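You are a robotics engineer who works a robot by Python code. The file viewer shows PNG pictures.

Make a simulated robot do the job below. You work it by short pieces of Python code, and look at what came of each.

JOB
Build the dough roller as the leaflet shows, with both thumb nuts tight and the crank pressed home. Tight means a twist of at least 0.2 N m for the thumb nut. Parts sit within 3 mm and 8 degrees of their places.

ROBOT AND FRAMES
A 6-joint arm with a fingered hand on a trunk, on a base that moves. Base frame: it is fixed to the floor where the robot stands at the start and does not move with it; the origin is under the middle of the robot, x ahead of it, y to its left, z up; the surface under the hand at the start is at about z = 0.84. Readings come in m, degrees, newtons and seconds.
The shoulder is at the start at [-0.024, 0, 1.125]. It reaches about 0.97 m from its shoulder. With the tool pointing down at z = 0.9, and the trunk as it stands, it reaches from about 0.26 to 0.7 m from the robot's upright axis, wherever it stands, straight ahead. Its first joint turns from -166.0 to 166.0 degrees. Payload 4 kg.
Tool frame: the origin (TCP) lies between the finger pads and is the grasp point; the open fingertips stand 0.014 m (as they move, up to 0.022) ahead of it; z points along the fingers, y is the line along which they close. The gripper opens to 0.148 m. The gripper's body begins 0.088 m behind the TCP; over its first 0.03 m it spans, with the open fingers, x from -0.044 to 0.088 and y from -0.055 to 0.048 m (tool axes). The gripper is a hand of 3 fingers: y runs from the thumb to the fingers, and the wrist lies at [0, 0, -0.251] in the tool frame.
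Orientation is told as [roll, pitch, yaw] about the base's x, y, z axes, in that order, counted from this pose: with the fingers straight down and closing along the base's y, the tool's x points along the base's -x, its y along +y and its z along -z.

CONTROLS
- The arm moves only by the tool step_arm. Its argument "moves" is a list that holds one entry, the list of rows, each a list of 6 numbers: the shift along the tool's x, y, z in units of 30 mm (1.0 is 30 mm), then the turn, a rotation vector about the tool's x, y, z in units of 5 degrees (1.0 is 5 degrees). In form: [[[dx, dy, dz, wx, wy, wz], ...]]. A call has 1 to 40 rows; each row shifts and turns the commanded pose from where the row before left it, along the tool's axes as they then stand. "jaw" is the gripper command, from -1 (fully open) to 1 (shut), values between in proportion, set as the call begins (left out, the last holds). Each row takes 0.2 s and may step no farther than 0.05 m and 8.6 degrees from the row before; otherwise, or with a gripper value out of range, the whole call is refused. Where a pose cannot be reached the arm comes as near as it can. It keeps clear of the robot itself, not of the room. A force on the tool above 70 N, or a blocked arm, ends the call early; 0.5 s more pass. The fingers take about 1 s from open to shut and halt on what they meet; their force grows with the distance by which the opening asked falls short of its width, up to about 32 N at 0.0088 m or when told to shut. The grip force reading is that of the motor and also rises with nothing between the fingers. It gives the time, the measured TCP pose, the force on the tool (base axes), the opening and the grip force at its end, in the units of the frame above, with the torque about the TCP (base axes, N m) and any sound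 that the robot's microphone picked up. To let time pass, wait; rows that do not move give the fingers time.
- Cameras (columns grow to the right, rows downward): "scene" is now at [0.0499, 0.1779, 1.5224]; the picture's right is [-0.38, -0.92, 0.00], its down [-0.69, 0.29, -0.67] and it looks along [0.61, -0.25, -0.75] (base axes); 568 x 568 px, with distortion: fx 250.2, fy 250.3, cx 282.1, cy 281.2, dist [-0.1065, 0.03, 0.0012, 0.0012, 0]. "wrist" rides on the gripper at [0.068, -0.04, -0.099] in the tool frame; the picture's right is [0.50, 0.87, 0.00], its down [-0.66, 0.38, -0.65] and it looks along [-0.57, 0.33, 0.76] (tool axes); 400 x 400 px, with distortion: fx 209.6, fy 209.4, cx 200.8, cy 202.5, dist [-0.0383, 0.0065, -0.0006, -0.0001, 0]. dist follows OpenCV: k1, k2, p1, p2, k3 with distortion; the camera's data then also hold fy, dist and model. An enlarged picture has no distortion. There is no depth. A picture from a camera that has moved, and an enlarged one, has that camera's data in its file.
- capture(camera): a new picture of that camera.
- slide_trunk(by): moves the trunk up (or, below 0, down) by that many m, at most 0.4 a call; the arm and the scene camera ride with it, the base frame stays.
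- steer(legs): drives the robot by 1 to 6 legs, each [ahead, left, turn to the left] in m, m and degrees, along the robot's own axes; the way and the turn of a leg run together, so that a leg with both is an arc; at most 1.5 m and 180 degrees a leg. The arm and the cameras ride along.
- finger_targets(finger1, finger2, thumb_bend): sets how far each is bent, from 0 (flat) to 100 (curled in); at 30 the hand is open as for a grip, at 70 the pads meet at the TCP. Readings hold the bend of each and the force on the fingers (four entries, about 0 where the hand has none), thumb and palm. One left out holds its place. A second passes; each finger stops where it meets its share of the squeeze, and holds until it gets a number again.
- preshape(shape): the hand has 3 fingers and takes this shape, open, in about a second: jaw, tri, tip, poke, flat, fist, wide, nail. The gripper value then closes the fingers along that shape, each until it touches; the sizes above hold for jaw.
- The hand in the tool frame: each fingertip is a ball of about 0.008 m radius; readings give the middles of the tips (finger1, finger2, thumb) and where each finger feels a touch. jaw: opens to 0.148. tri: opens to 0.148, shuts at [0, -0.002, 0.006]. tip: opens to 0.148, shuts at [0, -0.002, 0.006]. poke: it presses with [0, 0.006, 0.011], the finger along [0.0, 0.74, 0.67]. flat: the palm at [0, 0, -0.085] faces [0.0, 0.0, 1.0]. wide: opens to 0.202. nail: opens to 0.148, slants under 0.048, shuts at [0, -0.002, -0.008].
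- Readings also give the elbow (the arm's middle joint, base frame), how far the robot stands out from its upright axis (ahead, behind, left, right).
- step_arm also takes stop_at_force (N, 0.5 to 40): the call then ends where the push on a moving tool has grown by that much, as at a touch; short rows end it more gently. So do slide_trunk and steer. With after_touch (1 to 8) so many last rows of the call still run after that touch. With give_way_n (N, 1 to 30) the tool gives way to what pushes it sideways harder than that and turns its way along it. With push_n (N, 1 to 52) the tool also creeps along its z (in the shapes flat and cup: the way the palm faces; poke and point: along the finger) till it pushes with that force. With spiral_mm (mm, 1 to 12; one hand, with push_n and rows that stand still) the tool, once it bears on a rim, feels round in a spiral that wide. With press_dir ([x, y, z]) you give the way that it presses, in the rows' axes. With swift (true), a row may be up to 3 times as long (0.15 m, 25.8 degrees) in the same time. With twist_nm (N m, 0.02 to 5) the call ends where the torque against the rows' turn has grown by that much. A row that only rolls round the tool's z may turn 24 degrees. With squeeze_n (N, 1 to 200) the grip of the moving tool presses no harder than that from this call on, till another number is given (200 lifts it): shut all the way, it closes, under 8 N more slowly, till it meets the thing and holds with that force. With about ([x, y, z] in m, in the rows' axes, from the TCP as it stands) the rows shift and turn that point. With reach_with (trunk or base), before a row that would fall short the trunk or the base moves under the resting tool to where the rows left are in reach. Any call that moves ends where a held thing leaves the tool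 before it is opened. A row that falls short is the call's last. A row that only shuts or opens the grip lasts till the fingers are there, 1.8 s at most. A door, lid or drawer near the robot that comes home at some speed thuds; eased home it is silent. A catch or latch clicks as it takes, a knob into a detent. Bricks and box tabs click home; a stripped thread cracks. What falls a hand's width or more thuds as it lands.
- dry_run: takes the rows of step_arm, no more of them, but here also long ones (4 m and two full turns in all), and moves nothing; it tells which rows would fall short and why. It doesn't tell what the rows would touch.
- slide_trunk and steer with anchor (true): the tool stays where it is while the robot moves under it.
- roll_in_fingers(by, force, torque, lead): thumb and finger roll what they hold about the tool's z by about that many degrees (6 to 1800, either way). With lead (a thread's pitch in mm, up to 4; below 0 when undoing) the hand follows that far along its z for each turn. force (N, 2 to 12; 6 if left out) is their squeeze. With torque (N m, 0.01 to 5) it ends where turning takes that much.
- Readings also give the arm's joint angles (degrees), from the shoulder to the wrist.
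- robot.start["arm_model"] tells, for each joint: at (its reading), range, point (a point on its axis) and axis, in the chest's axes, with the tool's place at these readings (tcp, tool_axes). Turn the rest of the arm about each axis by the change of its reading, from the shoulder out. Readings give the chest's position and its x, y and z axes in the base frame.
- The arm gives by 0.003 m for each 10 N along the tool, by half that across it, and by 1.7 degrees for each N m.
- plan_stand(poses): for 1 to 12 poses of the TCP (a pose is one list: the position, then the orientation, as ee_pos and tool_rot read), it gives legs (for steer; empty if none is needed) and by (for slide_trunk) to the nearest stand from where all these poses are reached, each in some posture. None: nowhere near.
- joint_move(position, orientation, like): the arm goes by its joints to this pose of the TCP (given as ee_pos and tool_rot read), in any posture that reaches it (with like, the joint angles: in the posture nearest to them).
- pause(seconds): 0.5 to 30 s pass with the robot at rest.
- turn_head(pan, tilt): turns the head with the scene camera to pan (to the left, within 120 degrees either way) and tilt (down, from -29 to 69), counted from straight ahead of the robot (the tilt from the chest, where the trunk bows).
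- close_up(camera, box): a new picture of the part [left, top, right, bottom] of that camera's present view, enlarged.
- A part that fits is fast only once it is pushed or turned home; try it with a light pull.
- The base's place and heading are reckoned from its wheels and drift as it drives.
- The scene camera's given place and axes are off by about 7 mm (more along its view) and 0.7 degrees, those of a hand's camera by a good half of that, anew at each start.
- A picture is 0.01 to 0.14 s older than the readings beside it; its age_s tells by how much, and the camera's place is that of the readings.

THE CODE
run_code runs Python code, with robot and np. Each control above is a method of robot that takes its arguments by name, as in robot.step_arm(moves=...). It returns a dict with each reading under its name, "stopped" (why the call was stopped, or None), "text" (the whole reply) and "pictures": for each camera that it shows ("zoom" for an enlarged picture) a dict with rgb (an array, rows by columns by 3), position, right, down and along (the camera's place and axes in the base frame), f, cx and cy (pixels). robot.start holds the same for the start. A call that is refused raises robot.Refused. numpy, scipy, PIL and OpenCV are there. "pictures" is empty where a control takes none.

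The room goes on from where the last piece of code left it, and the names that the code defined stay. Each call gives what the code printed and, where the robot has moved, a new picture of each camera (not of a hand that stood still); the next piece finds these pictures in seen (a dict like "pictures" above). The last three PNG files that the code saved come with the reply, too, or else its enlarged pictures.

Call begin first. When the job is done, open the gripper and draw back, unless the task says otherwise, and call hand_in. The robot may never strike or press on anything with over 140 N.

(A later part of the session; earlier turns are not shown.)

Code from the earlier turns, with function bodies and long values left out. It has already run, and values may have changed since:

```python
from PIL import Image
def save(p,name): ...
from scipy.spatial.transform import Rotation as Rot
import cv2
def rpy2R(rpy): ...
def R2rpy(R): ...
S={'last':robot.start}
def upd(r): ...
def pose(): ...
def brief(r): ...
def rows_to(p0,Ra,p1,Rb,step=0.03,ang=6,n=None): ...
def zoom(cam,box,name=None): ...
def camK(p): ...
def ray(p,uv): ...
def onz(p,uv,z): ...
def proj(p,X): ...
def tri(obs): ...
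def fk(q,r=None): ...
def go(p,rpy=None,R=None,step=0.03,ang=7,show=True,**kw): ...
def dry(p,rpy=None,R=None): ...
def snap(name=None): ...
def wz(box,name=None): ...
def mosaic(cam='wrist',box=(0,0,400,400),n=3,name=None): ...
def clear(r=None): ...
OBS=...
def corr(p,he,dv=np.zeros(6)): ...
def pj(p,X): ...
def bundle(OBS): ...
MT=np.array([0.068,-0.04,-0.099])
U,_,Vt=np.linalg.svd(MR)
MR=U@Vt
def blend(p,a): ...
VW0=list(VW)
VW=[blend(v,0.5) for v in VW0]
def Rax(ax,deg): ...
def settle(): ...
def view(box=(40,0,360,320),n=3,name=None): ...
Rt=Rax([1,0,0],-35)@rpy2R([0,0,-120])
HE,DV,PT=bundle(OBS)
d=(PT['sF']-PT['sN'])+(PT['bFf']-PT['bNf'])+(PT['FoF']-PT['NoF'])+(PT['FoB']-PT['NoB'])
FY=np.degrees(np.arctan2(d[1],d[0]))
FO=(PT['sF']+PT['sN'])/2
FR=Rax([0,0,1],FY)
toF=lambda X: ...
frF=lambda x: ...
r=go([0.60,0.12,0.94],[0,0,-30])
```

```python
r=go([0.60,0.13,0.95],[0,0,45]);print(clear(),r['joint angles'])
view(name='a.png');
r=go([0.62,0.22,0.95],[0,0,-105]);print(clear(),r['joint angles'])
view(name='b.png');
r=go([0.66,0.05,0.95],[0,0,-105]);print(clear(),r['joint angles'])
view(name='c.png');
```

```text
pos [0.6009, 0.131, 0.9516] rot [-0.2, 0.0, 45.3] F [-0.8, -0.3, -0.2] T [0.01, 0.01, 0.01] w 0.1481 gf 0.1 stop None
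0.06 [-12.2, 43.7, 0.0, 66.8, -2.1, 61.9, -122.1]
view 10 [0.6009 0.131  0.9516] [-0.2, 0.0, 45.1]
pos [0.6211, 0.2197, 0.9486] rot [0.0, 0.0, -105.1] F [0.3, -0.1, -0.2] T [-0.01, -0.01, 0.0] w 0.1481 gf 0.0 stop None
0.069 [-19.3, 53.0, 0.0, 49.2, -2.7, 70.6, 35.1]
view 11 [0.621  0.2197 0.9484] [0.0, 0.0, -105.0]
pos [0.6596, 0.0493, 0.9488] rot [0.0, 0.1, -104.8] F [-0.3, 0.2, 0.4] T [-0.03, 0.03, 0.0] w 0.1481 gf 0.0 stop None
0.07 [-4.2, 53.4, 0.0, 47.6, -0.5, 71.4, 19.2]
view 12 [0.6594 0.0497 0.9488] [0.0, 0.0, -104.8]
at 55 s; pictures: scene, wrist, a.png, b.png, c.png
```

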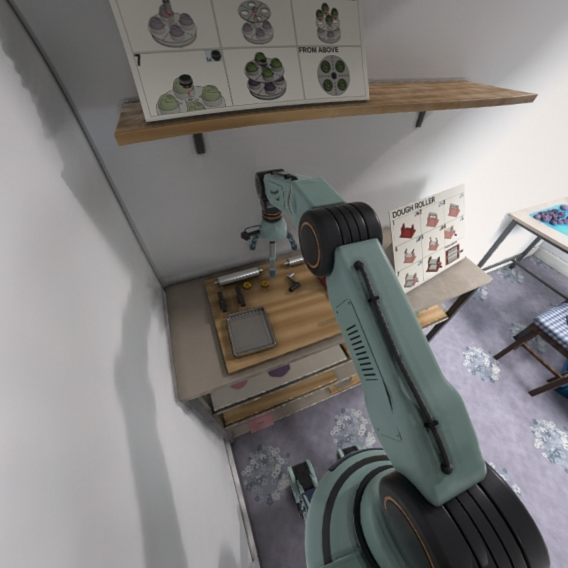

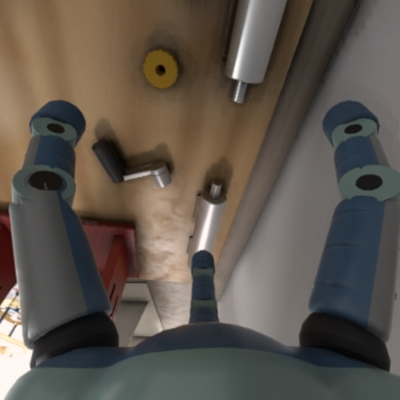

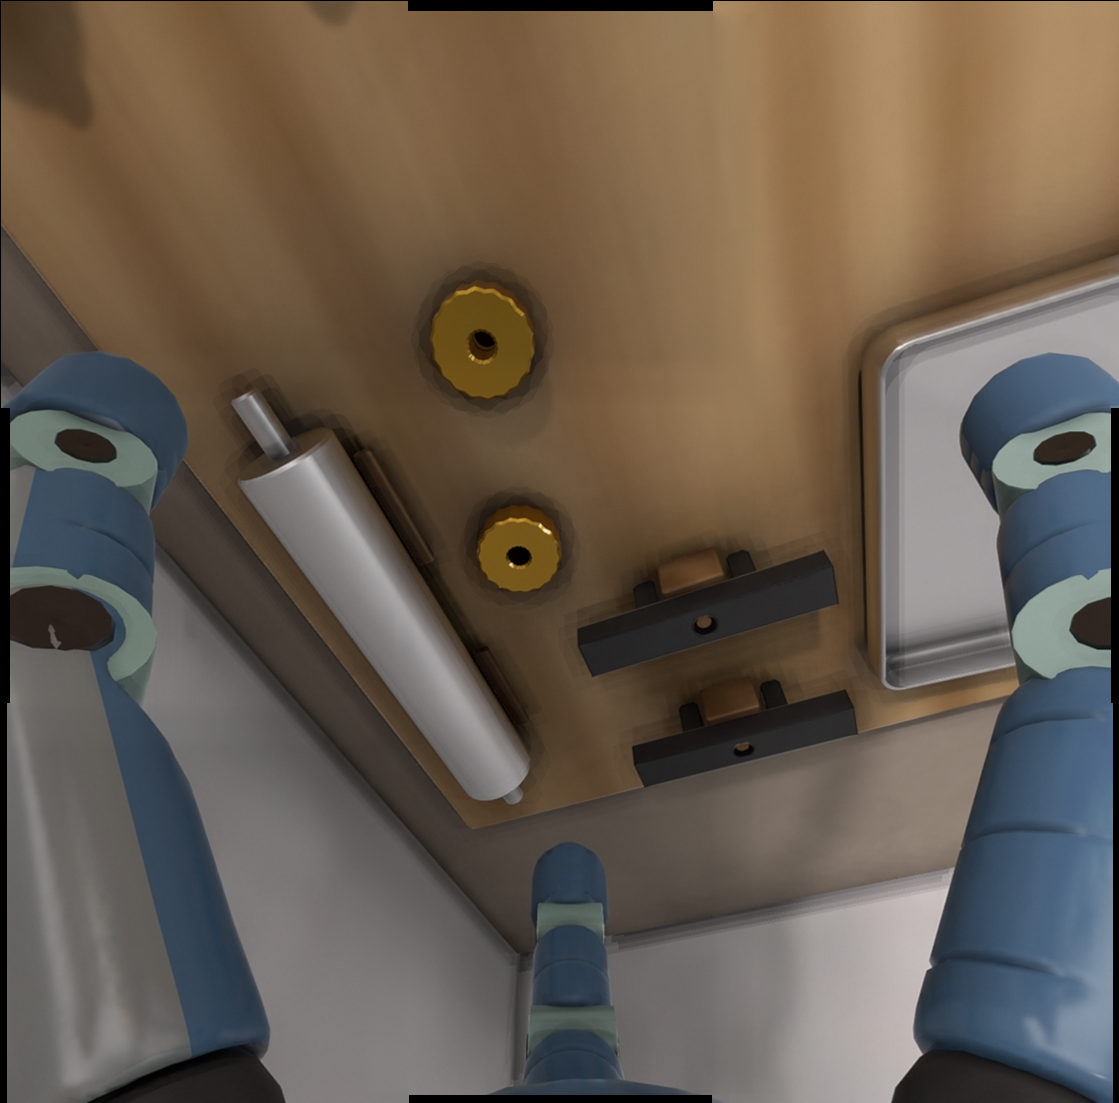

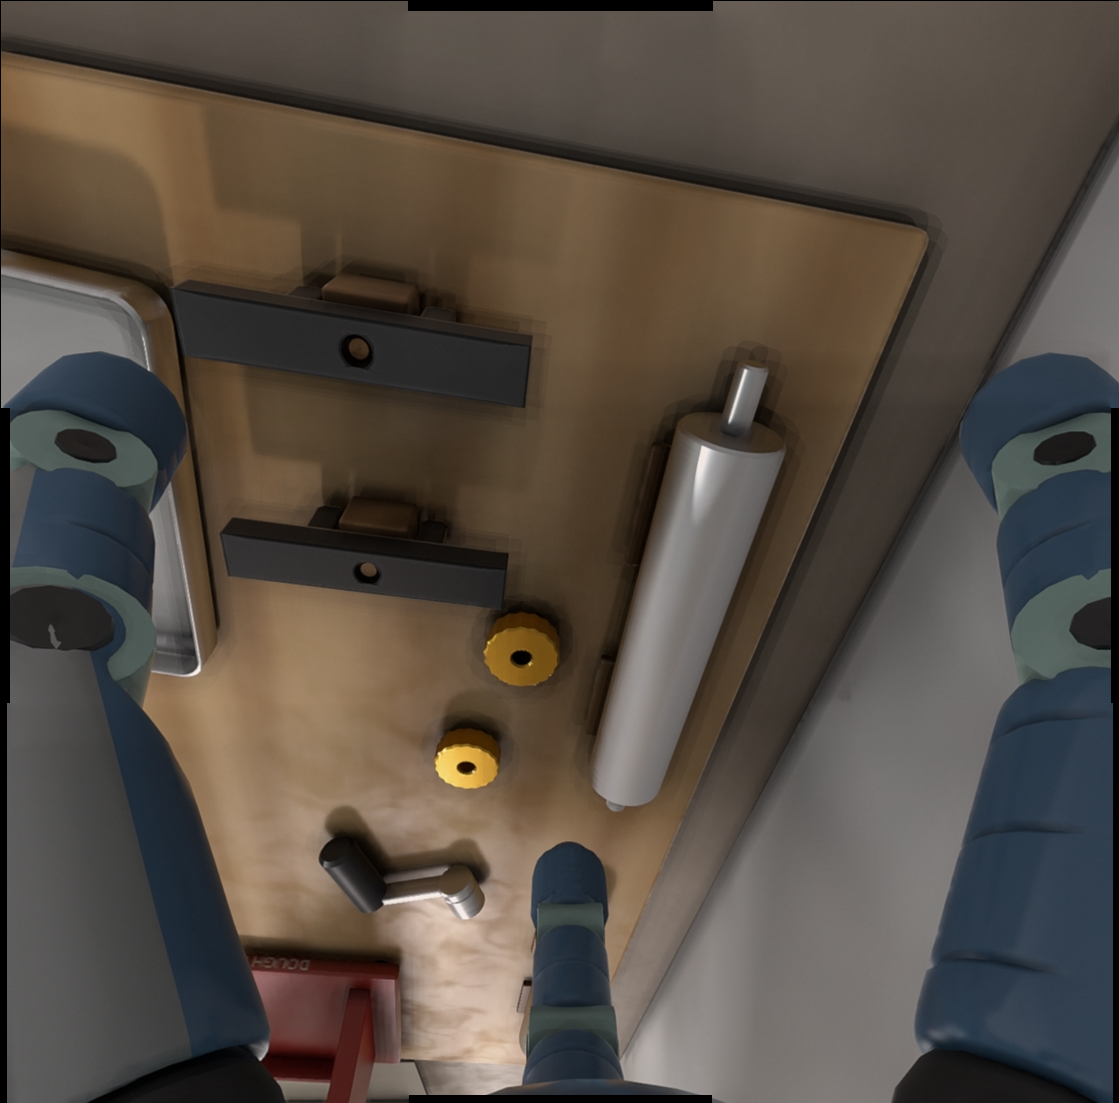

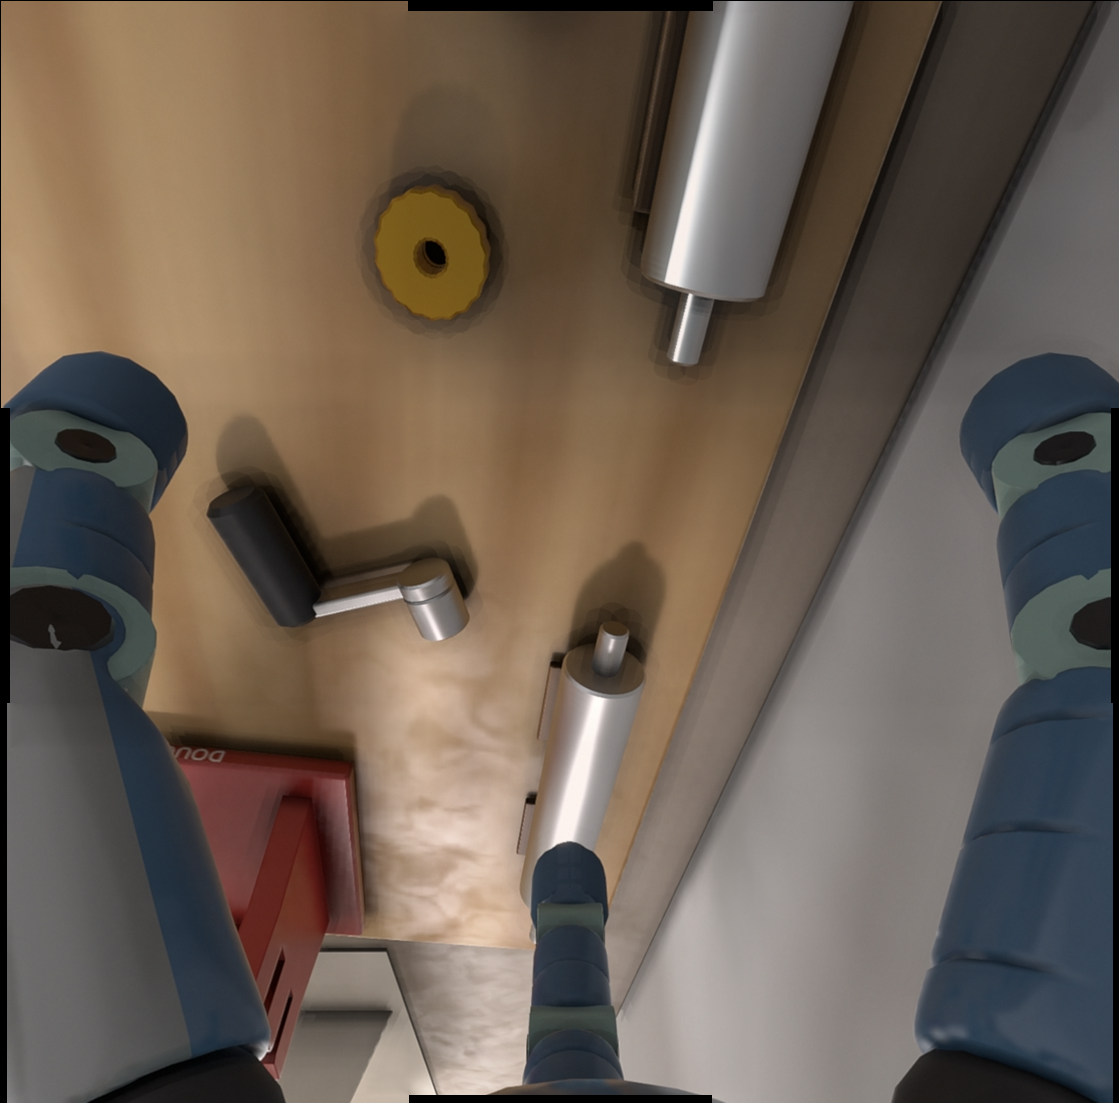

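```python
OBS[8]=dict(bFf=(325,519),dP=(666,754),iM=(915,734))
OBS[9]=dict(nutA=(476,535),nutB=(681,561),capA=(847,394),cAnm=(842,184),cAnp=(917,176),cAfm=(798,549),cAfp=(849,544),iM=(477,703),iP=(999,657),dP=(245,723))
OBS[10]=dict(nutA=(482,346),nutB=(518,556),capA=(706,625),capB=(743,750),cAfm=(578,643),cAfp=(592,676),cAnm=(833,567),cAnp=(838,603),cBfm=(634,761),cBfp=(645,786),cBnm=(854,707),cBnp=(858,734),bBL=(472,828),iM=(246,397))
OBS[11]=dict(nutA=(466,768),nutB=(521,657),capA=(367,573),capB=(356,351),cBnp=(170,289),cBnm=(184,357),cBfp=(531,345),cBfm=(524,407),cAnp=(220,534),cAnm=(229,575),cAfp=(506,568),cAfm=(501,607),bBL=(929,236),iP=(754,367))
OBS[12]=dict(nutA=(431,256),iM=(682,362),dP=(615,629),bFf=(350,779))
OBS[8].pop('bFf');OBS[8]['bFf']=(318,533)
OBS[3]['dM']=(1003,108);OBS[1]['dM']=(485,751);OBS[4]['dM']=(799,724);OBS[2]['dM']=(981,620)
HE,DV,PT=bundle(OBS)
for n in PT: print(n,PT[n],toF(PT[n])*1000,[round(float(np.linalg.norm(pj(corr(VW[i],HE,DV[i]),PT[n])-OBS[i][n])),1) for i in OBS if n in OBS[i]])
CV=lambda i:corr(VW[i],HE,DV.get(i,np.zeros(6)))
for i,uv in [(9,(210,812)),(9,(980,750)),(8,(220,860)),(11,(1119,120)),(11,(630,1050))]: print('wall',onz(CV(i),uv,0.843))
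```

```text
he mm [-1.9886  0.9858 -3.4365] deg [-0.3095  0.0822 -0.0596] sd [0.416  0.7258 0.7926 1.4642 1.8872 1.5624] rms 0.6867029153971013
[[ 0.1089 -1.2586 -0.0376 -0.0781 -0.0228 -0.004 ]
 [ 0.0609  0.0519 -0.1839  0.0052 -0.0137  0.0164]
 [-0.093  -0.0373  0.1592 -0.0027 -0.0222 -0.1012]
 [-0.1186 -0.0929  0.1324 -0.1118  0.0099 -0.0635]
 [-0.6735 -0.2325  0.2206 -0.0067  0.039   0.0382]
 [ 0.1036 -0.0324  0.2253  0.0493 -0.0116  0.0387]
 [ 0.3184  0.434  -0.882   0.0252  0.0579 -0.0236]
 [ 0.0735  0.1917 -0.0426 -0.0067  0.0473  0.0312]
 [ 0.0908  0.2612  0.0743  0.0219 -0.0039  0.0585]
 [ 0.0703  0.5575  0.0398  0.0172 -0.025  -0.0127]
 [-0.1183 -0.1963 -0.0826 -0.0174 -0.0033 -0.032 ]
 [ 0.212   0.0424  0.0165  0.0049  0.0055  0.0768]
 [-0.3669 -0.21   -0.1037  0.0108  0.0274 -0.0354]]
FiB [ 0.5916 -0.2062  0.9449] [ 72.9181 -39.9104 944.9285] [0.6, 2.2, 1.3, 0.1, 1.9, 0.4, 2.5]
FiF [ 0.5817 -0.127   0.9453] [ 72.3512  39.8448 945.2989] [0.5, 0.6, 1.0, 0.8, 0.9, 0.4, 1.6]
FoB [ 0.6024 -0.2045  0.9451] [ 83.8401 -39.5266 945.0904] [0.7, 3.0, 0.6, 1.0, 1.3, 1.1]
FoF [ 0.593  -0.1257  0.9456] [ 83.6387  39.8591 945.6221] [0.8, 1.1, 0.6, 0.6, 0.4, 2.1, 1.9]
NiB [ 0.447  -0.2227  0.9453] [-72.618  -39.5816 945.3306] [1.9, 2.0, 2.2, 0.9, 1.2, 3.9, 0.8, 1.0]
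NiF [ 0.4382 -0.1436  0.9455] [-72.1776  40.1036 945.4747] [0.7, 1.0, 0.6, 1.6, 0.7, 1.0, 1.1]
NoB [ 0.4357 -0.2237  0.9451] [-83.8905 -39.236  945.0629] [2.1, 1.1, 1.0, 2.2, 0.9, 1.0]
NoF [ 0.4268 -0.145   0.9453] [-83.6648  40.0171 945.2647] [0.6, 1.1, 1.0, 0.9, 1.1, 0.6, 0.6]
bBL [0.6924 0.2963 0.8526] [231.4041 447.4914 852.6488] [0.2, 0.1]
bFb [ 0.6209 -0.2273  0.8647] [ 99.6137 -64.3178 864.651 ] [1.7, 1.0]
bFf [ 0.6059 -0.0998  0.8651] [ 99.4621  64.1416 865.0773] [0.6, 0.4, 1.9, 2.5, 0.7, 0.4, 0.9, 0.8, 0.8, 2.6]
bNb [ 0.4231 -0.2496  0.8655] [-99.4322 -63.5024 865.5446] [2.3, 1.3, 1.0, 2.0, 1.7]
bNf [ 0.4085 -0.1225  0.8649] [-99.2377  64.506  864.9258] [3.7, 0.8, 1.8, 0.7, 1.4, 2.3, 1.7]
brd [ 0.7587 -0.2404  0.8477] [234.9154 -93.3203 847.6996] [0.1, 0.1]
cAfm [0.6109 0.1805 0.8812] [137.0271 341.9558 881.1818] [1.3, 1.5, 0.9]
cAfp [0.6095 0.1942 0.8814] [137.2406 355.7308 881.4039] [0.6, 0.4, 0.9]
cAnm [0.5318 0.1711 0.8815] [ 57.3429 341.7646 881.5397] [0.8, 1.8, 0.4]
cAnp [0.5305 0.1848 0.8821] [ 57.5998 355.5075 882.1293] [0.2, 0.3, 0.1]
cBfm [0.6041 0.2396 0.8806] [137.1254 401.3919 880.611 ] [0.2, 0.1]
cBfp [0.6026 0.2538 0.8813] [137.2124 415.7463 881.3255] [0.1, 0.1]
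cBnm [0.5251 0.2305 0.8821] [ 57.5748 401.5019 882.1039] [0.2, 0.1]
cBnp [0.5235 0.2444 0.8822] [ 57.602  415.5099 882.1885] [0.1, 0.1]
capA [0.5706 0.1826 0.882 ] [ 97.1879 348.6768 882.0413] [0.2, 0.9, 0.5]
capB [0.5638 0.2423 0.8822] [ 97.3825 408.7457 882.2227] [0.7, 0.4]
dM [ 0.7118 -0.1987  0.8683] [193.1727 -46.4535 868.3194] [0.4, 0.5, 0.4, 0.7]
dP [0.6877 0.0033 0.8691] [192.7086 156.9633 869.1245] [0.9, 0.9, 0.3]
fb0 [ 0.5882 -0.1865  0.92  ] [ 71.8894 -20.004  920.0459] [0.2, 0.4, 0.5]
fb1 [ 0.5876 -0.1782  0.9192] [ 72.2534 -11.698  919.1819] [0.6, 0.3, 0.5]
ff0 [ 0.5856 -0.156   0.9181] [ 72.8522  10.6319 918.1167] [1.0, 1.1, 1.2]
ff1 [ 0.5848 -0.1454  0.9175] [ 73.2309  21.2978 917.475 ] [0.3, 2.5, 1.6]
foot [ 0.6333 -0.287   0.8443] [ 105.0145 -124.9815  844.2603] [1.7, 0.6, 0.6]
iM [0.6781 0.087  0.8692] [192.8954 241.2639 869.1939] [0.6, 0.1, 1.5, 0.9]
iP [0.6581 0.2608 0.8703] [193.154  416.2572 870.2712] [1.2, 0.8]
nb0 [ 0.4358 -0.2048  0.9175] [-81.6229 -20.4485 917.5189] [0.1, 0.1]
nb1 [ 0.4342 -0.1961  0.918 ] [-82.1772 -11.659  917.99  ] [0.6, 0.4]
nf0 [ 0.4317 -0.1734  0.9169] [-82.0311  11.2274 916.8909] [0.7, 0.5]
nf1 [ 0.4304 -0.1627  0.9168] [-82.0601  22.008  916.8187] [0.3, 0.2]
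nutA [0.6138 0.0921 0.8679] [129.6208 253.7936 867.9403] [0.4, 0.9, 0.7, 2.9]
nutB [0.623  0.1523 0.8672] [145.7189 312.51   867.1956] [0.1, 0.7, 0.9]
sF [ 0.592  -0.1661  0.9669] [ 78.0119  -0.1835 966.8605] [0.9, 1.4, 0.4, 0.3, 0.3, 0.4, 0.5, 1.6]
sN [ 0.4371 -0.1837  0.9673] [-77.9303   0.3866 967.2663] [0.7, 0.9, 2.0, 0.8, 1.5, 0.6, 0.9]
wall [ 0.7698 -0.0477  0.843 ]
wall [0.7304 0.2972 0.843 ]
wall [ 0.7892 -0.1954  0.843 ]
wall [0.7265 0.328  0.843 ]
wall [ 0.7928 -0.2214  0.843 ]
at 55 s; pictures: none, as the robot has not moved
```

```python
r=go([0.55,0.05,0.98],[0,0,-83.3])
def jaw(j,n=3,**kw):
    return upd(robot.step_arm(moves=[[[0,0,0,0,0,0]]*n],jaw=float(j),**kw))
TB={}
for sh in ('jaw','tip','nail'):
    upd(robot.preshape(shape=sh));TB[sh]=[]
    for j in (-1,-0.5,-0.2,0,0.2,0.4,0.6,0.8,0.9):
        r=jaw(j);TB[sh].append((j,r['gripper_width'],r['bend'],r['fingertips']));print(sh,j,r['gripper_width'],r['bend'],r['fingertips'],r['gripper_force'])
        if j==0.6: save(snap(),sh+'.png')
upd(robot.preshape(shape='jaw'));brief(S['last'])
```

```text
pos [0.5518, 0.0536, 0.9821] rot [0.2, 0.0, -83.0] F [-0.4, 0.8, -0.9] T [-0.04, -0.02, 0.01] w 0.1481 gf 0.0 stop None
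jaw -1 0.1481 [30.0, 30.0, 30.0] [[0.0716, 0.0408, 0.006], [-0.0706, 0.0405, 0.0065], [0.0, -0.0818, 0.0062]] 0.1
jaw -0.5 0.1094 [40.0, 40.0, 41.0] [[0.0548, 0.0319, 0.0056], [-0.0548, 0.0325, 0.0059], [-0.0005, -0.0633, 0.0067]] 0.0
jaw -0.2 0.0873 [47.0, 46.0, 46.0] [[0.044, 0.0256, 0.0056], [-0.045, 0.0264, 0.0064], [0.0003, -0.0522, 0.0057]] 0.1
jaw 0 0.0731 [50.0, 50.0, 50.0] [[0.0386, 0.0217, 0.0059], [-0.0375, 0.022, 0.0059], [0.0003, -0.0447, 0.0059]] 0.0
jaw 0.2 0.0577 [54.0, 54.0, 54.0] [[0.0314, 0.0182, 0.006], [-0.032, 0.0179, 0.006], [0.0002, -0.0369, 0.007]] 0.0
jaw 0.4 0.0434 [58.0, 58.0, 58.0] [[0.0262, 0.0155, 0.006], [-0.025, 0.0151, 0.0063], [0.0, -0.0305, 0.0061]] 0.0
jaw 0.6 0.0297 [63.0, 63.0, 62.0] [[0.0187, 0.0104, 0.005], [-0.0186, 0.0105, 0.0063], [-0.0002, -0.0226, 0.0062]] 0.1
jaw 0.8 0.0154 [67.0, 67.0, 66.0] [[0.0126, 0.0072, 0.0054], [-0.0129, 0.0087, 0.005], [0.0002, -0.0149, 0.0065]] 0.1
jaw 0.9 0.0073 [68.0, 68.0, 68.0] [[0.0091, 0.0054, 0.0068], [-0.011, 0.0057, 0.0063], [0.0002, -0.0106, 0.0056]] 0.0
tip -1 0.1467 [30.0, 30.0, 31.0] [[0.0707, 0.0412, 0.0054], [-0.0716, 0.0413, 0.0057], [0.0004, -0.0816, 0.0062]] 0.0
tip -0.5 0.1091 [40.0, 40.0, 41.0] [[0.0545, 0.0313, 0.0056], [-0.0545, 0.032, 0.0057], [-0.0004, -0.0646, 0.0056]] 0.1
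tip -0.2 0.0894 [46.0, 46.0, 46.0] [[0.0451, 0.0254, 0.0061], [-0.0448, 0.026, 0.0058], [0.0007, -0.0524, 0.0058]] 0.0
tip 0 0.0742 [50.0, 50.0, 50.0] [[0.0391, 0.0221, 0.006], [-0.0397, 0.0225, 0.0059], [-0.0004, -0.0451, 0.0061]] 0.1
tip 0.2 0.0586 [54.0, 54.0, 54.0] [[0.0317, 0.0189, 0.0059], [-0.0321, 0.0195, 0.0063], [0.0004, -0.0378, 0.0062]] 0.0
tip 0.4 0.0429 [58.0, 59.0, 59.0] [[0.0255, 0.0151, 0.0053], [-0.0253, 0.014, 0.0059], [0.0, -0.0297, 0.0057]] 0.0
tip 0.6 0.0296 [62.0, 62.0, 62.0] [[0.0202, 0.0119, 0.0057], [-0.0191, 0.0114, 0.0058], [0.0002, -0.0223, 0.0054]] 0.1
tip 0.8 0.0153 [67.0, 67.0, 66.0] [[0.0128, 0.0072, 0.0047], [-0.012, 0.0079, 0.0053], [-0.0005, -0.0151, 0.0057]] 0.0
tip 0.9 0.0066 [69.0, 68.0, 68.0] [[0.0098, 0.0055, 0.0054], [-0.0102, 0.0055, 0.006], [0.0001, -0.0118, 0.0057]] 0.0
nail -1 0.1479 [30.0, 30.0, 30.0] [[0.0712, 0.0411, 0.0056], [-0.0708, 0.0414, 0.0058], [0.0002, -0.0817, 0.0071]] 0.0
nail -0.5 0.1094 [40.0, 40.0, 40.0] [[0.0551, 0.0318, 0.0065], [-0.0548, 0.0325, 0.006], [0.0006, -0.0638, 0.0057]] 0.0
nail -0.2 0.0883 [46.0, 46.0, 46.0] [[0.0452, 0.0258, 0.0063], [-0.0454, 0.0265, 0.0063], [0.0004, -0.0519, 0.0063]] 0.0
nail 0 0.0711 [50.0, 51.0, 50.0] [[0.0392, 0.0222, 0.0069], [-0.038, 0.0216, 0.0056], [0.0004, -0.0445, 0.0056]] 0.0
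nail 0.2 0.0577 [56.0, 56.0, 47.0] [[0.0327, 0.0187, -0.0019], [-0.0321, 0.0185, -0.0015], [0.0, -0.0371, -0.0013]] 0.1
nail 0.4 0.0424 [62.0, 62.0, 51.0] [[0.0254, 0.0147, -0.0086], [-0.026, 0.0154, -0.0083], [0.0, -0.0297, -0.0075]] 0.2
nail 0.6 0.0274 [68.0, 68.0, 55.0] [[0.0195, 0.0111, -0.0081], [-0.0189, 0.0107, -0.0091], [-0.0001, -0.022, -0.0081]] 0.0
nail 0.8 0.0137 [72.0, 72.0, 60.0] [[0.013, 0.0071, -0.0086], [-0.0134, 0.0063, -0.0082], [-0.0003, -0.0152, -0.0078]] 0.1
nail 0.9 0.0074 [73.0, 73.0, 61.0] [[0.0099, 0.0049, -0.0079], [-0.0098, 0.0063, -0.0075], [0.0003, -0.0119, -0.0075]] 0.1
pos [0.5522, 0.0534, 0.9823] rot [-0.1, 0.0, -83.4] F [-0.8, 0.3, -0.6] T [-0.01, -0.03, 0.03] w 0.1406 gf 0.1 stop None
at 96 s; pictures: scene, wrist, jaw.png, tip.png, nail.png
```

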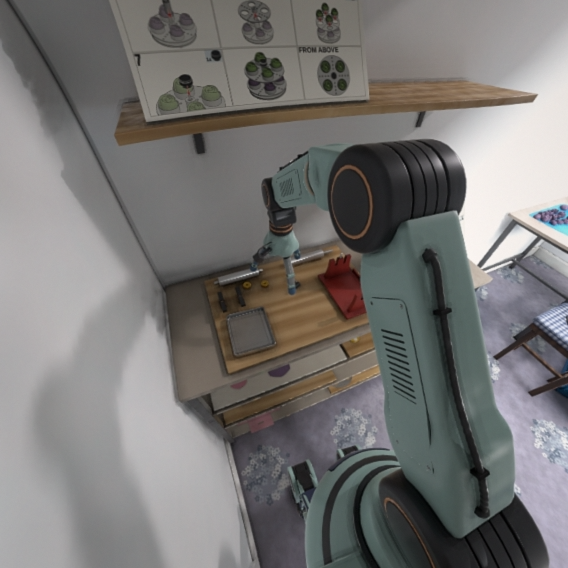

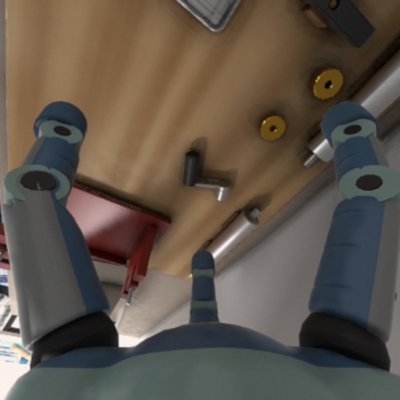

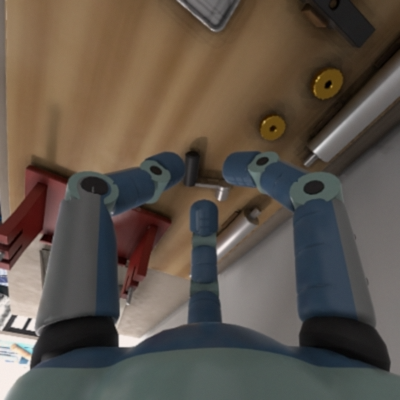

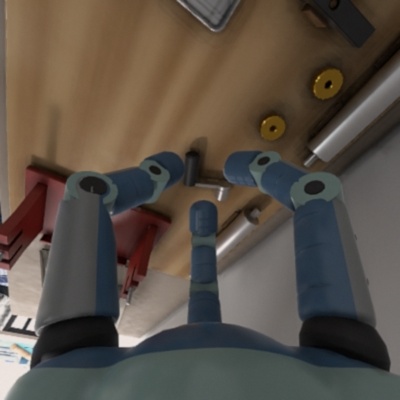

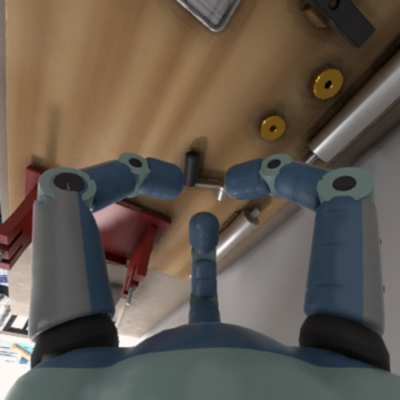

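```python
def campose(p):
    K,d,Rc,c=camK(p);R=Rc@MR.T;U,_,Vt=np.linalg.svd(R);R=U@Vt
    return c-R@MT,R
Cp,CR=pose()
log=[]
tg=[([0.55,0.05,0.95],-83.3),([0.55,0.05,0.98],-83.3),([0.58,0.10,0.96],-60),([0.55,0.05,0.98],-83.3),([0.64,0.10,0.95],-83.3),([0.55,0.05,0.98],-83.3),([0.45,0.0,0.98],-150),([0.55,0.05,0.98],-83.3),([0.55,0.05,0.978],-83.3),([0.55,0.05,0.976],-83.3),([0.55,0.05,0.974],-83.3),([0.55,0.05,0.98],-83.3)]
for p,y in tg:
    Rb=rpy2R([0,0,y]);r=upd(robot.step_arm(moves=[rows_to(Cp,CR,p,Rb,0.025,7)+[[0]*6]]));Cp,CR=np.array(p),Rb
    pm,Rm=pose();pc,Rc=campose(r['pictures']['wrist']);P,Rf=fk(r['joint angles'])
    print(p,y,(pm-Cp)*1000,np.degrees(Rot.from_matrix(Rm@CR.T).as_rotvec()).round(2),'cam',((pc-Cp)*1000).round(1),np.degrees(Rot.from_matrix(Rc@CR.T).as_rotvec()).round(2),'fk',((P[-1]-Cp)*1000).round(1),r['chest position'])
```

```text
Traceback (most recent call last):
  File "code17", line 10, in <module>
    pm,Rm=pose();pc,Rc=campose(r['pictures']['wrist']);P,Rf=fk(r['joint angles'])
                               ~~~~~~~~~~~~~^^^^^^^^^
KeyError: 'wrist'
at 98 s; pictures: scene, wrist
```

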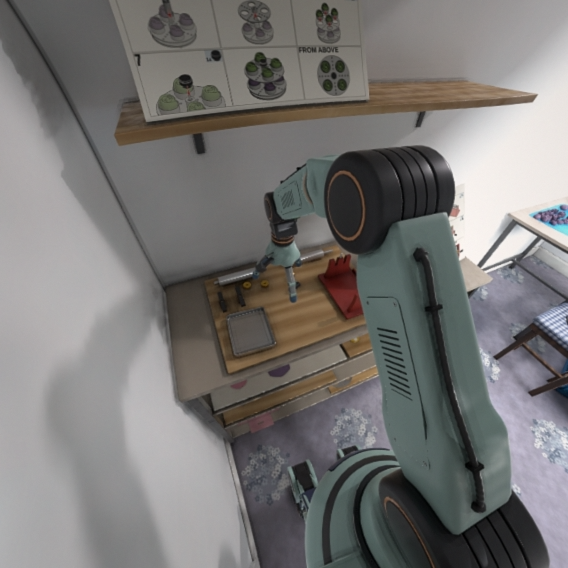

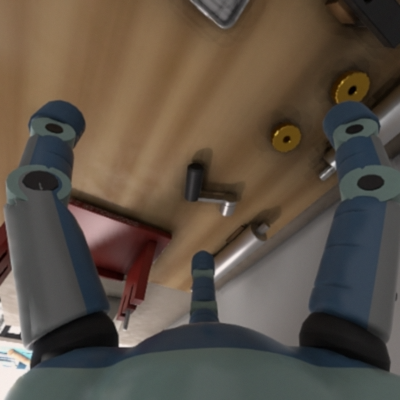

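```python
for p,y in tg[1:]:
    Rb=rpy2R([0,0,y]);r=upd(robot.step_arm(moves=[rows_to(Cp,CR,p,Rb,0.025,7)+[[0]*6]]));Cp,CR=np.array(p),Rb
    pm,Rm=pose();pc,Rc=campose(snap());P,Rf=fk(r['joint angles'])
    print(p,y,(pm-Cp)*1000,np.degrees(Rot.from_matrix(Rm@CR.T).as_rotvec()).round(2),'cam',((pc-Cp)*1000).round(1),np.degrees(Rot.from_matrix(Rc@CR.T).as_rotvec()).round(2),'fk',((P[-1]-Cp)*1000).round(1),r['chest position'])
```

```text
[0.55, 0.05, 0.98] -83.3 [-0.8 -1.3  0.4] [-0.06 -0.31  0.  ] cam [-0.4 -2.8  0.2] [-0.16 -0.19  0.04] fk [-1.6 -1.8 -0.9] [-0.0541, 0.0001, 1.1296]
[0.58, 0.1, 0.96] -60 [-1.1 -2.8  0.1] [-0.27  0.07  0.3 ] cam [-0.3 -2.3 -0.7] [-0.39  0.16  0.09] fk [-0.8 -3.1 -0.2] [-0.0542, 0.0, 1.1296]
[0.55, 0.05, 0.98] -83.3 [-0.1  0.7  0.2] [ 0.02 -0.2  -0.1 ] cam [0.1 0.8 2. ] [ 0.02 -0.2  -0.09] fk [-0.7 -0.3  0.2] [-0.0541, 0.0002, 1.1296]
[0.64, 0.1, 0.95] -83.3 [-2.  -1.5 -3.2] [-0.09 -0.11  0.  ] cam [-2.  -2.1 -2.7] [-0.16 -0.03  0.08] fk [-2.5 -2.5 -2.5] [-0.0544, 0.0, 1.1296]
[0.55, 0.05, 0.98] -83.3 [-1.9 -2.5 -0.3] [-0.08 -0.21  0.  ] cam [-0.6 -2.   1.6] [-0.05 -0.27  0.06] fk [-1.2 -1.8 -0.3] [-0.054, 0.0001, 1.1296]
[0.45, 0.0, 0.98] -150 [-2.  -2.5 -0.2] [ 0.16 -0.48 -0.  ] cam [ 0.1 -2.7 -0.1] [ 0.06 -0.34  0.07] fk [-1.5 -1.9 -0.2] [-0.0543, 0.0001, 1.1296]
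[0.55, 0.05, 0.98] -83.3 [ 0.  -1.6 -0.8] [-0.25  0.37  0.2 ] cam [ 0.9 -1.3 -0.7] [-0.19  0.29  0.09] fk [-0.5 -1.  -1.6] [-0.0539, 0.0002, 1.1296]
[0.55, 0.05, 0.978] -83.3 [-0.5 -2.4 -1.4] [-0.13  0.29  0.1 ] cam [ 0.5 -1.2  1.2] [-0.17  0.11  0.02] fk [-0.5 -1.1  0.3] [-0.0541, 0.0001, 1.1296]
[0.55, 0.05, 0.976] -83.3 [ 0.  -2.4  0.2] [-0.12  0.19 -0.2 ] cam [ 0.3 -1.5  1.1] [-0.16  0.21 -0.  ] fk [-0.9 -1.1 -0.2] [-0.0541, 0.0001, 1.1296]
[0.55, 0.05, 0.974] -83.3 [-0.2 -1.3 -0.4] [-0.12  0.19 -0.2 ] cam [ 1.3 -1.7 -0. ] [-0.25  0.25 -0.01] fk [-0.4 -1.  -0.8] [-0.0541, 0.0001, 1.1296]
[0.55, 0.05, 0.98] -83.3 [-1.2 -1.4 -0.7] [-0.12  0.19 -0.2 ] cam [-0.5 -2.  -0.6] [-0.18  0.24 -0.08] fk [-1.2 -1.1 -1.5] [-0.0543, 0.0001, 1.1296]
at 111 s; pictures: scene, wrist
```

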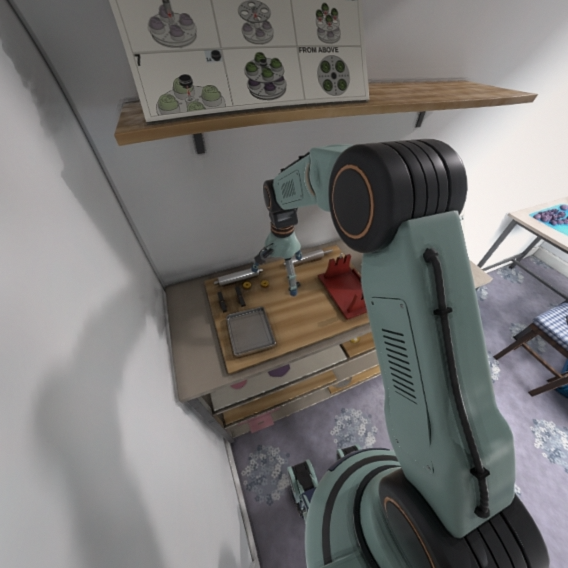

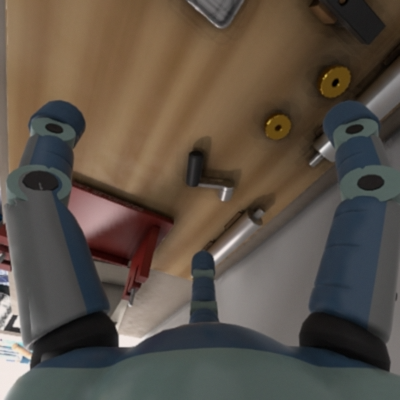

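```python
def circ(c,ax,r,n=60):
    ax=np.array(ax,float)/np.linalg.norm(ax);u=np.cross(ax,[0.3,0.2,0.9]);u/=np.linalg.norm(u);v=np.cross(ax,u)
    t=np.linspace(0,2*np.pi,n);return np.array(c)+r*(np.outer(np.cos(t),u)+np.outer(np.sin(t),v))
def overlay(p,curves,box=None,s=2,name=None,col=(0,255,0)):
    if box is None:
        uv=np.concatenate([pj(p,c) for c in curves]);box=[uv[:,0].min()-25,uv[:,1].min()-25,uv[:,0].max()+25,uv[:,1].max()+25]
    l,t,r_,b=box
    M=np.array([[s,0,-l*s],[0,s,-t*s]],float)
    im=cv2.warpAffine(p['rgb'],M,(int((r_-l)*s),int((b-t)*s)),flags=cv2.INTER_CUBIC)
    for c in curves:
        uv=(pj(p,c)-[l,t])*s
        if len(uv)==1: cv2.drawMarker(im,tuple(int(round(x)) for x in uv[0]),col,cv2.MARKER_CROSS,10,1)
        else: cv2.polylines(im,[np.round(uv*16).astype(np.int32)],False,col,1,cv2.LINE_AA,4)
    if name: Image.fromarray(im).save(name)
    return im
def tile(ims,name,W=1400):
    x=y=h=0;pos=[]
    for im in ims:
        if x+im.shape[1]>W and x>0: x=0;y+=h+4;h=0
        pos.append((x,y));x+=im.shape[1]+4;h=max(h,im.shape[0])
    out=np.zeros((y+h,max(p[0]+im.shape[1] for p,im in zip(pos,ims)),3),np.uint8)
    for (x,y),im in zip(pos,ims): out[y:y+im.shape[0],x:x+im.shape[1]]=im
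    Image.fromarray(out).save(name)
def roller(c,ax,L=0.142,e1=0.0875,e2=0.0875,r1=0.004,r2=0.004):
    c=np.array(c);ax=np.array(ax)
    return [circ(c+ax*L/2,ax,0.015),circ(c+ax*e1,ax,r1),circ(c-ax*L/2,ax,0.015),circ(c-ax*e2,ax,r2)]
IR=frF([0.193,0.3287,0.869]);DR=frF([0.1929,0.0695,0.869]);ey=FR[:,1];ex=FR[:,0];ez=np.array([0,0,1.])
m=roller(IR,ey);m2=roller(DR,ey,e2=0.116,r2=0.005)
tile([overlay(CV(9),m[:2],s=3),overlay(CV(9),m[2:],s=3),overlay(CV(10),m[2:],s=3),overlay(CV(11),m[:2],s=3),overlay(CV(12),m[2:],s=3),overlay(CV(8),m2[:2],s=3),overlay(CV(1),m2[2:],s=3),overlay(CV(3),m2[2:],s=2),overlay(CV(12),m2[:2],s=3)],'a.png')
```

```text
at 111 s; pictures: a.png
```

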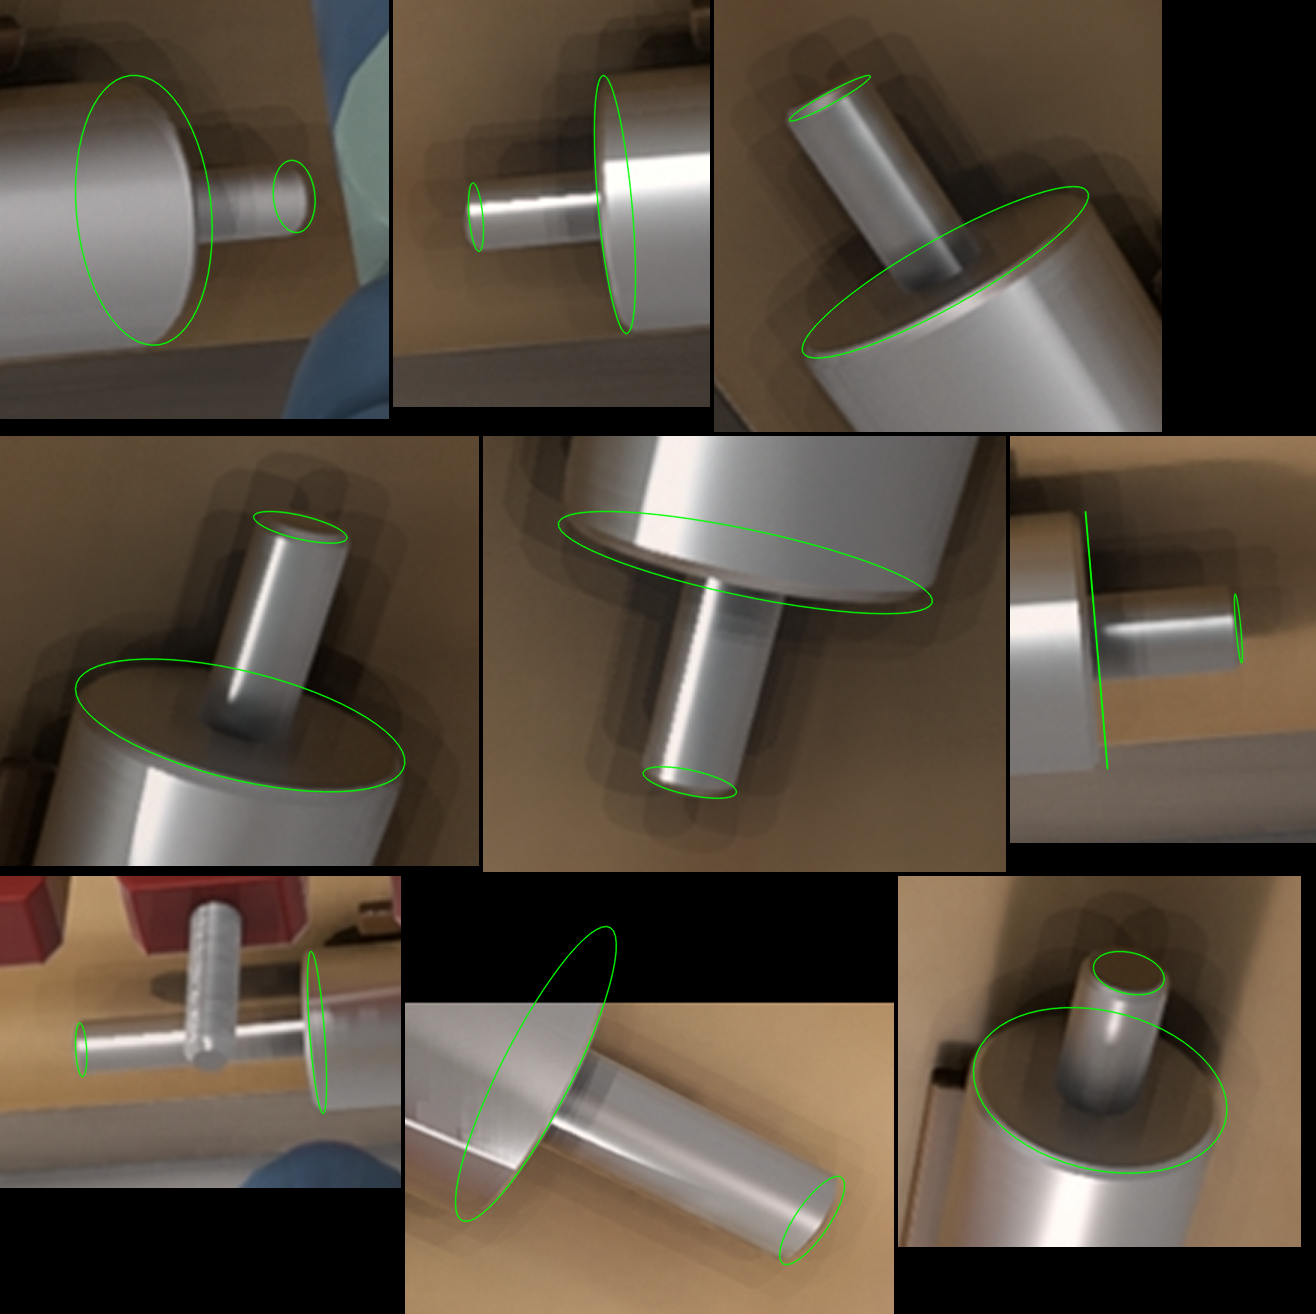

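```python
DR=frF([0.1929,0.069,0.869])
def toolcam(p):
    q=dict(p);q.update(position=MT.copy(),right=MR[:,0],down=MR[:,1],along=MR[:,2]);q.pop('tcp',None);return corr(q,HE)
def onplane(p,uv,n,d):
    c,v=ray(p,uv);n=np.array(n,float);return c+v*(d-n@c)/(n@v)
tc=toolcam(seen['wrist'])
for nm,uv in dict(d6=(155,171),m6=(94,189),d0=(54,128),m0=(44,181)).items(): print(nm,onplane(tc,uv,[1,0,0],0.009))
print(proj(tc,[[0,-0.0226,0.006],[0.0187,0.0105,0.006],[-0.0187,0.0105,0.006]]))
FKO=np.array([0.0005,0,0.0002])
def est(cam=True):
    r=S['last'];pm,Rm=pose();P,Rf=fk(r['joint angles']);ps=[pm,P[-1]+FKO];Rs=[Rm,Rf]
    if cam:
        pc,Rc=campose(snap());ps.append(pc);Rs.append(Rc)
    U,_,Vt=np.linalg.svd(np.mean(Rs,0));return np.mean(ps,0),U@Vt
C={}
def sync():
    C['p'],C['R']=est()
def mv(p,R=None,step=0.025,ang=7,show=True,check=False,**kw):
    R=C['R'] if R is None else R;p=np.array(p,float)
    rows=rows_to(C['p'],C['R'],p,R,step,ang)
    assert len(rows)<=40,len(rows)
    if check:
        t=robot.dry_run(moves=[rows])['text']
        if 'every row is in reach' not in t: raise RuntimeError(t)
    r=upd(robot.step_arm(moves=[rows],**kw))
    if r['stopped'] or 'give_way_n' in kw or 'push_n' in kw: sync()
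    else: C['p'],C['R']=p,R
    if show: brief(r)
    return r
def fine(n=1):
    for i in range(n):
        p,R=C['p'].copy(),C['R'].copy();settle();sync();e=(C['p']-p)*1000;ea=np.degrees(Rot.from_matrix(C['R']@R.T).as_rotvec())
        print('err',e.round(1),ea.round(2))
        if np.abs(e).max()<0.5 and np.abs(ea).max()<0.2: C['p'],C['R']=p,R;break
        mv(p,R,show=False)
sync()
Rg=Rax(ey,-10)@rpy2R([0,0,FY-90]);print(Rg)
tgI=IR+ey*0.003-Rg@np.array([0,-0.009,0.003])
print(tgI)
dry(tgI+[0,0,0.06],R=Rg);dry(tgI,R=Rg)
```

```text
d6 [ 0.009  -0.0339 -0.0151]
m6 [ 0.009 -0.053 -0.042]
d0 [ 0.009  -0.0791 -0.017 ]
m0 [ 0.009  -0.0673 -0.047 ]
[[172.5388 170.9517]
 [235.1254 171.4808]
 [203.8182 210.2793]]
[[-0.116   0.9782  0.1725]
 [ 0.9932  0.1143  0.0201]
 [ 0.      0.1736 -0.9848]]
[0.676  0.1778 0.8735]
every row is in reach
fingertips at the last pose, as now bent (base frame): [[0.708, 0.254, 0.935], [0.725, 0.113, 0.935], [0.597, 0.169, 0.913]]
every row is in reach
fingertips at the last pose, as now bent (base frame): [[0.709, 0.254, 0.876], [0.726, 0.113, 0.875], [0.597, 0.169, 0.854]]
at 111 s; pictures: scene, wrist
```

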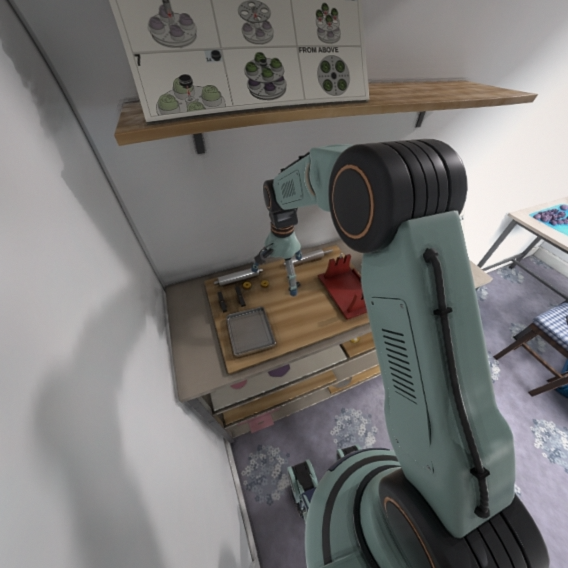

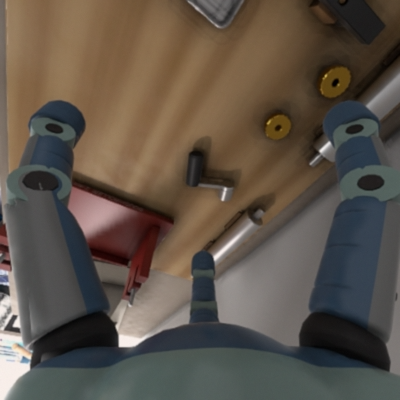

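```python
Rg=Rax(ey,-6)@rpy2R([0,0,FY-90])
tgI=IR+ey*0.003-Rg@np.array([0,-0.009,0.004]);print(tgI)
dry(tgI,R=Rg)
r=jaw(0.13);print(r['fingertips'])
r=mv(tgI+[0,0,0.045],Rg,check=True);fine();print(clear(),S['last']['joint angles'])
m=view(box=(100,60,300,260),n=2)
q=corr(m,HE);overlay(q,roller(IR,ey,L=0.14),box=[0,0,m['rgb'].shape[1],m['rgb'].shape[0]],s=1,name='a.png');
```

```text
[0.6762 0.1778 0.8739]
every row is in reach
fingertips at the last pose, as now bent (base frame): [[0.709, 0.254, 0.873], [0.726, 0.113, 0.873], [0.596, 0.169, 0.86]]
[[0.0348, 0.0195, 0.0066], [-0.0339, 0.0199, 0.0056], [0.0, -0.0397, 0.0054]]
pos [0.6757, 0.178, 0.9191] rot [6.5, 0.1, -83.1] F [0.0, -0.1, 0.4] T [0.03, 0.0, -0.01] w 0.0651 gf 0.0 stop None
err [-0.9 -0.3 -0.1] [ 0.18 -0.37  0.25]
0.096 [-14.8, 58.9, 0.0, 42.2, -3.0, 65.8, 9.2]
view 13 [0.6767 0.1791 0.9207] [5.9, -0.1, -83.6]
at 117 s; pictures: scene, wrist, a.png
```

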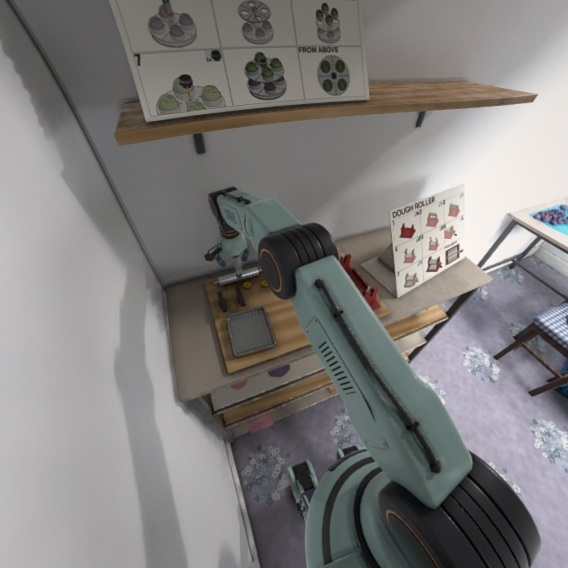

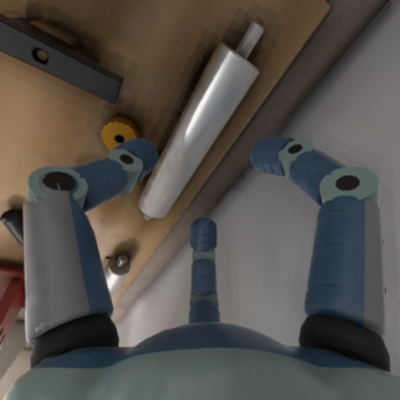

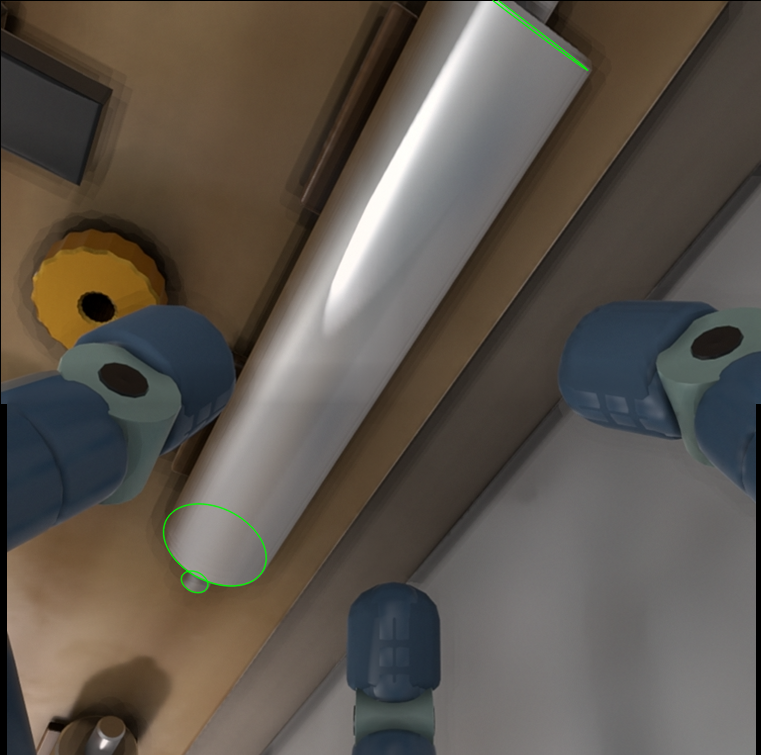

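```python
r=mv(tgI,step=0.008,stop_at_force=4);print(r['finger forces']);settle();print(est()[0]-tgI)
zoom('wrist',[100,100,300,300],'a.png');
```

```text
pos [0.6765, 0.1788, 0.876] rot [5.9, -0.1, -83.6] F [0.5, -0.2, 0.1] T [0.0, 0.03, 0.02] w 0.0651 gf 0.0 stop None
[0.0, 0.1, 0.0, 0.1, 0.0, 0.1]
[0.0007 0.0008 0.0023]
at 120 s; pictures: scene, wrist, a.png
```

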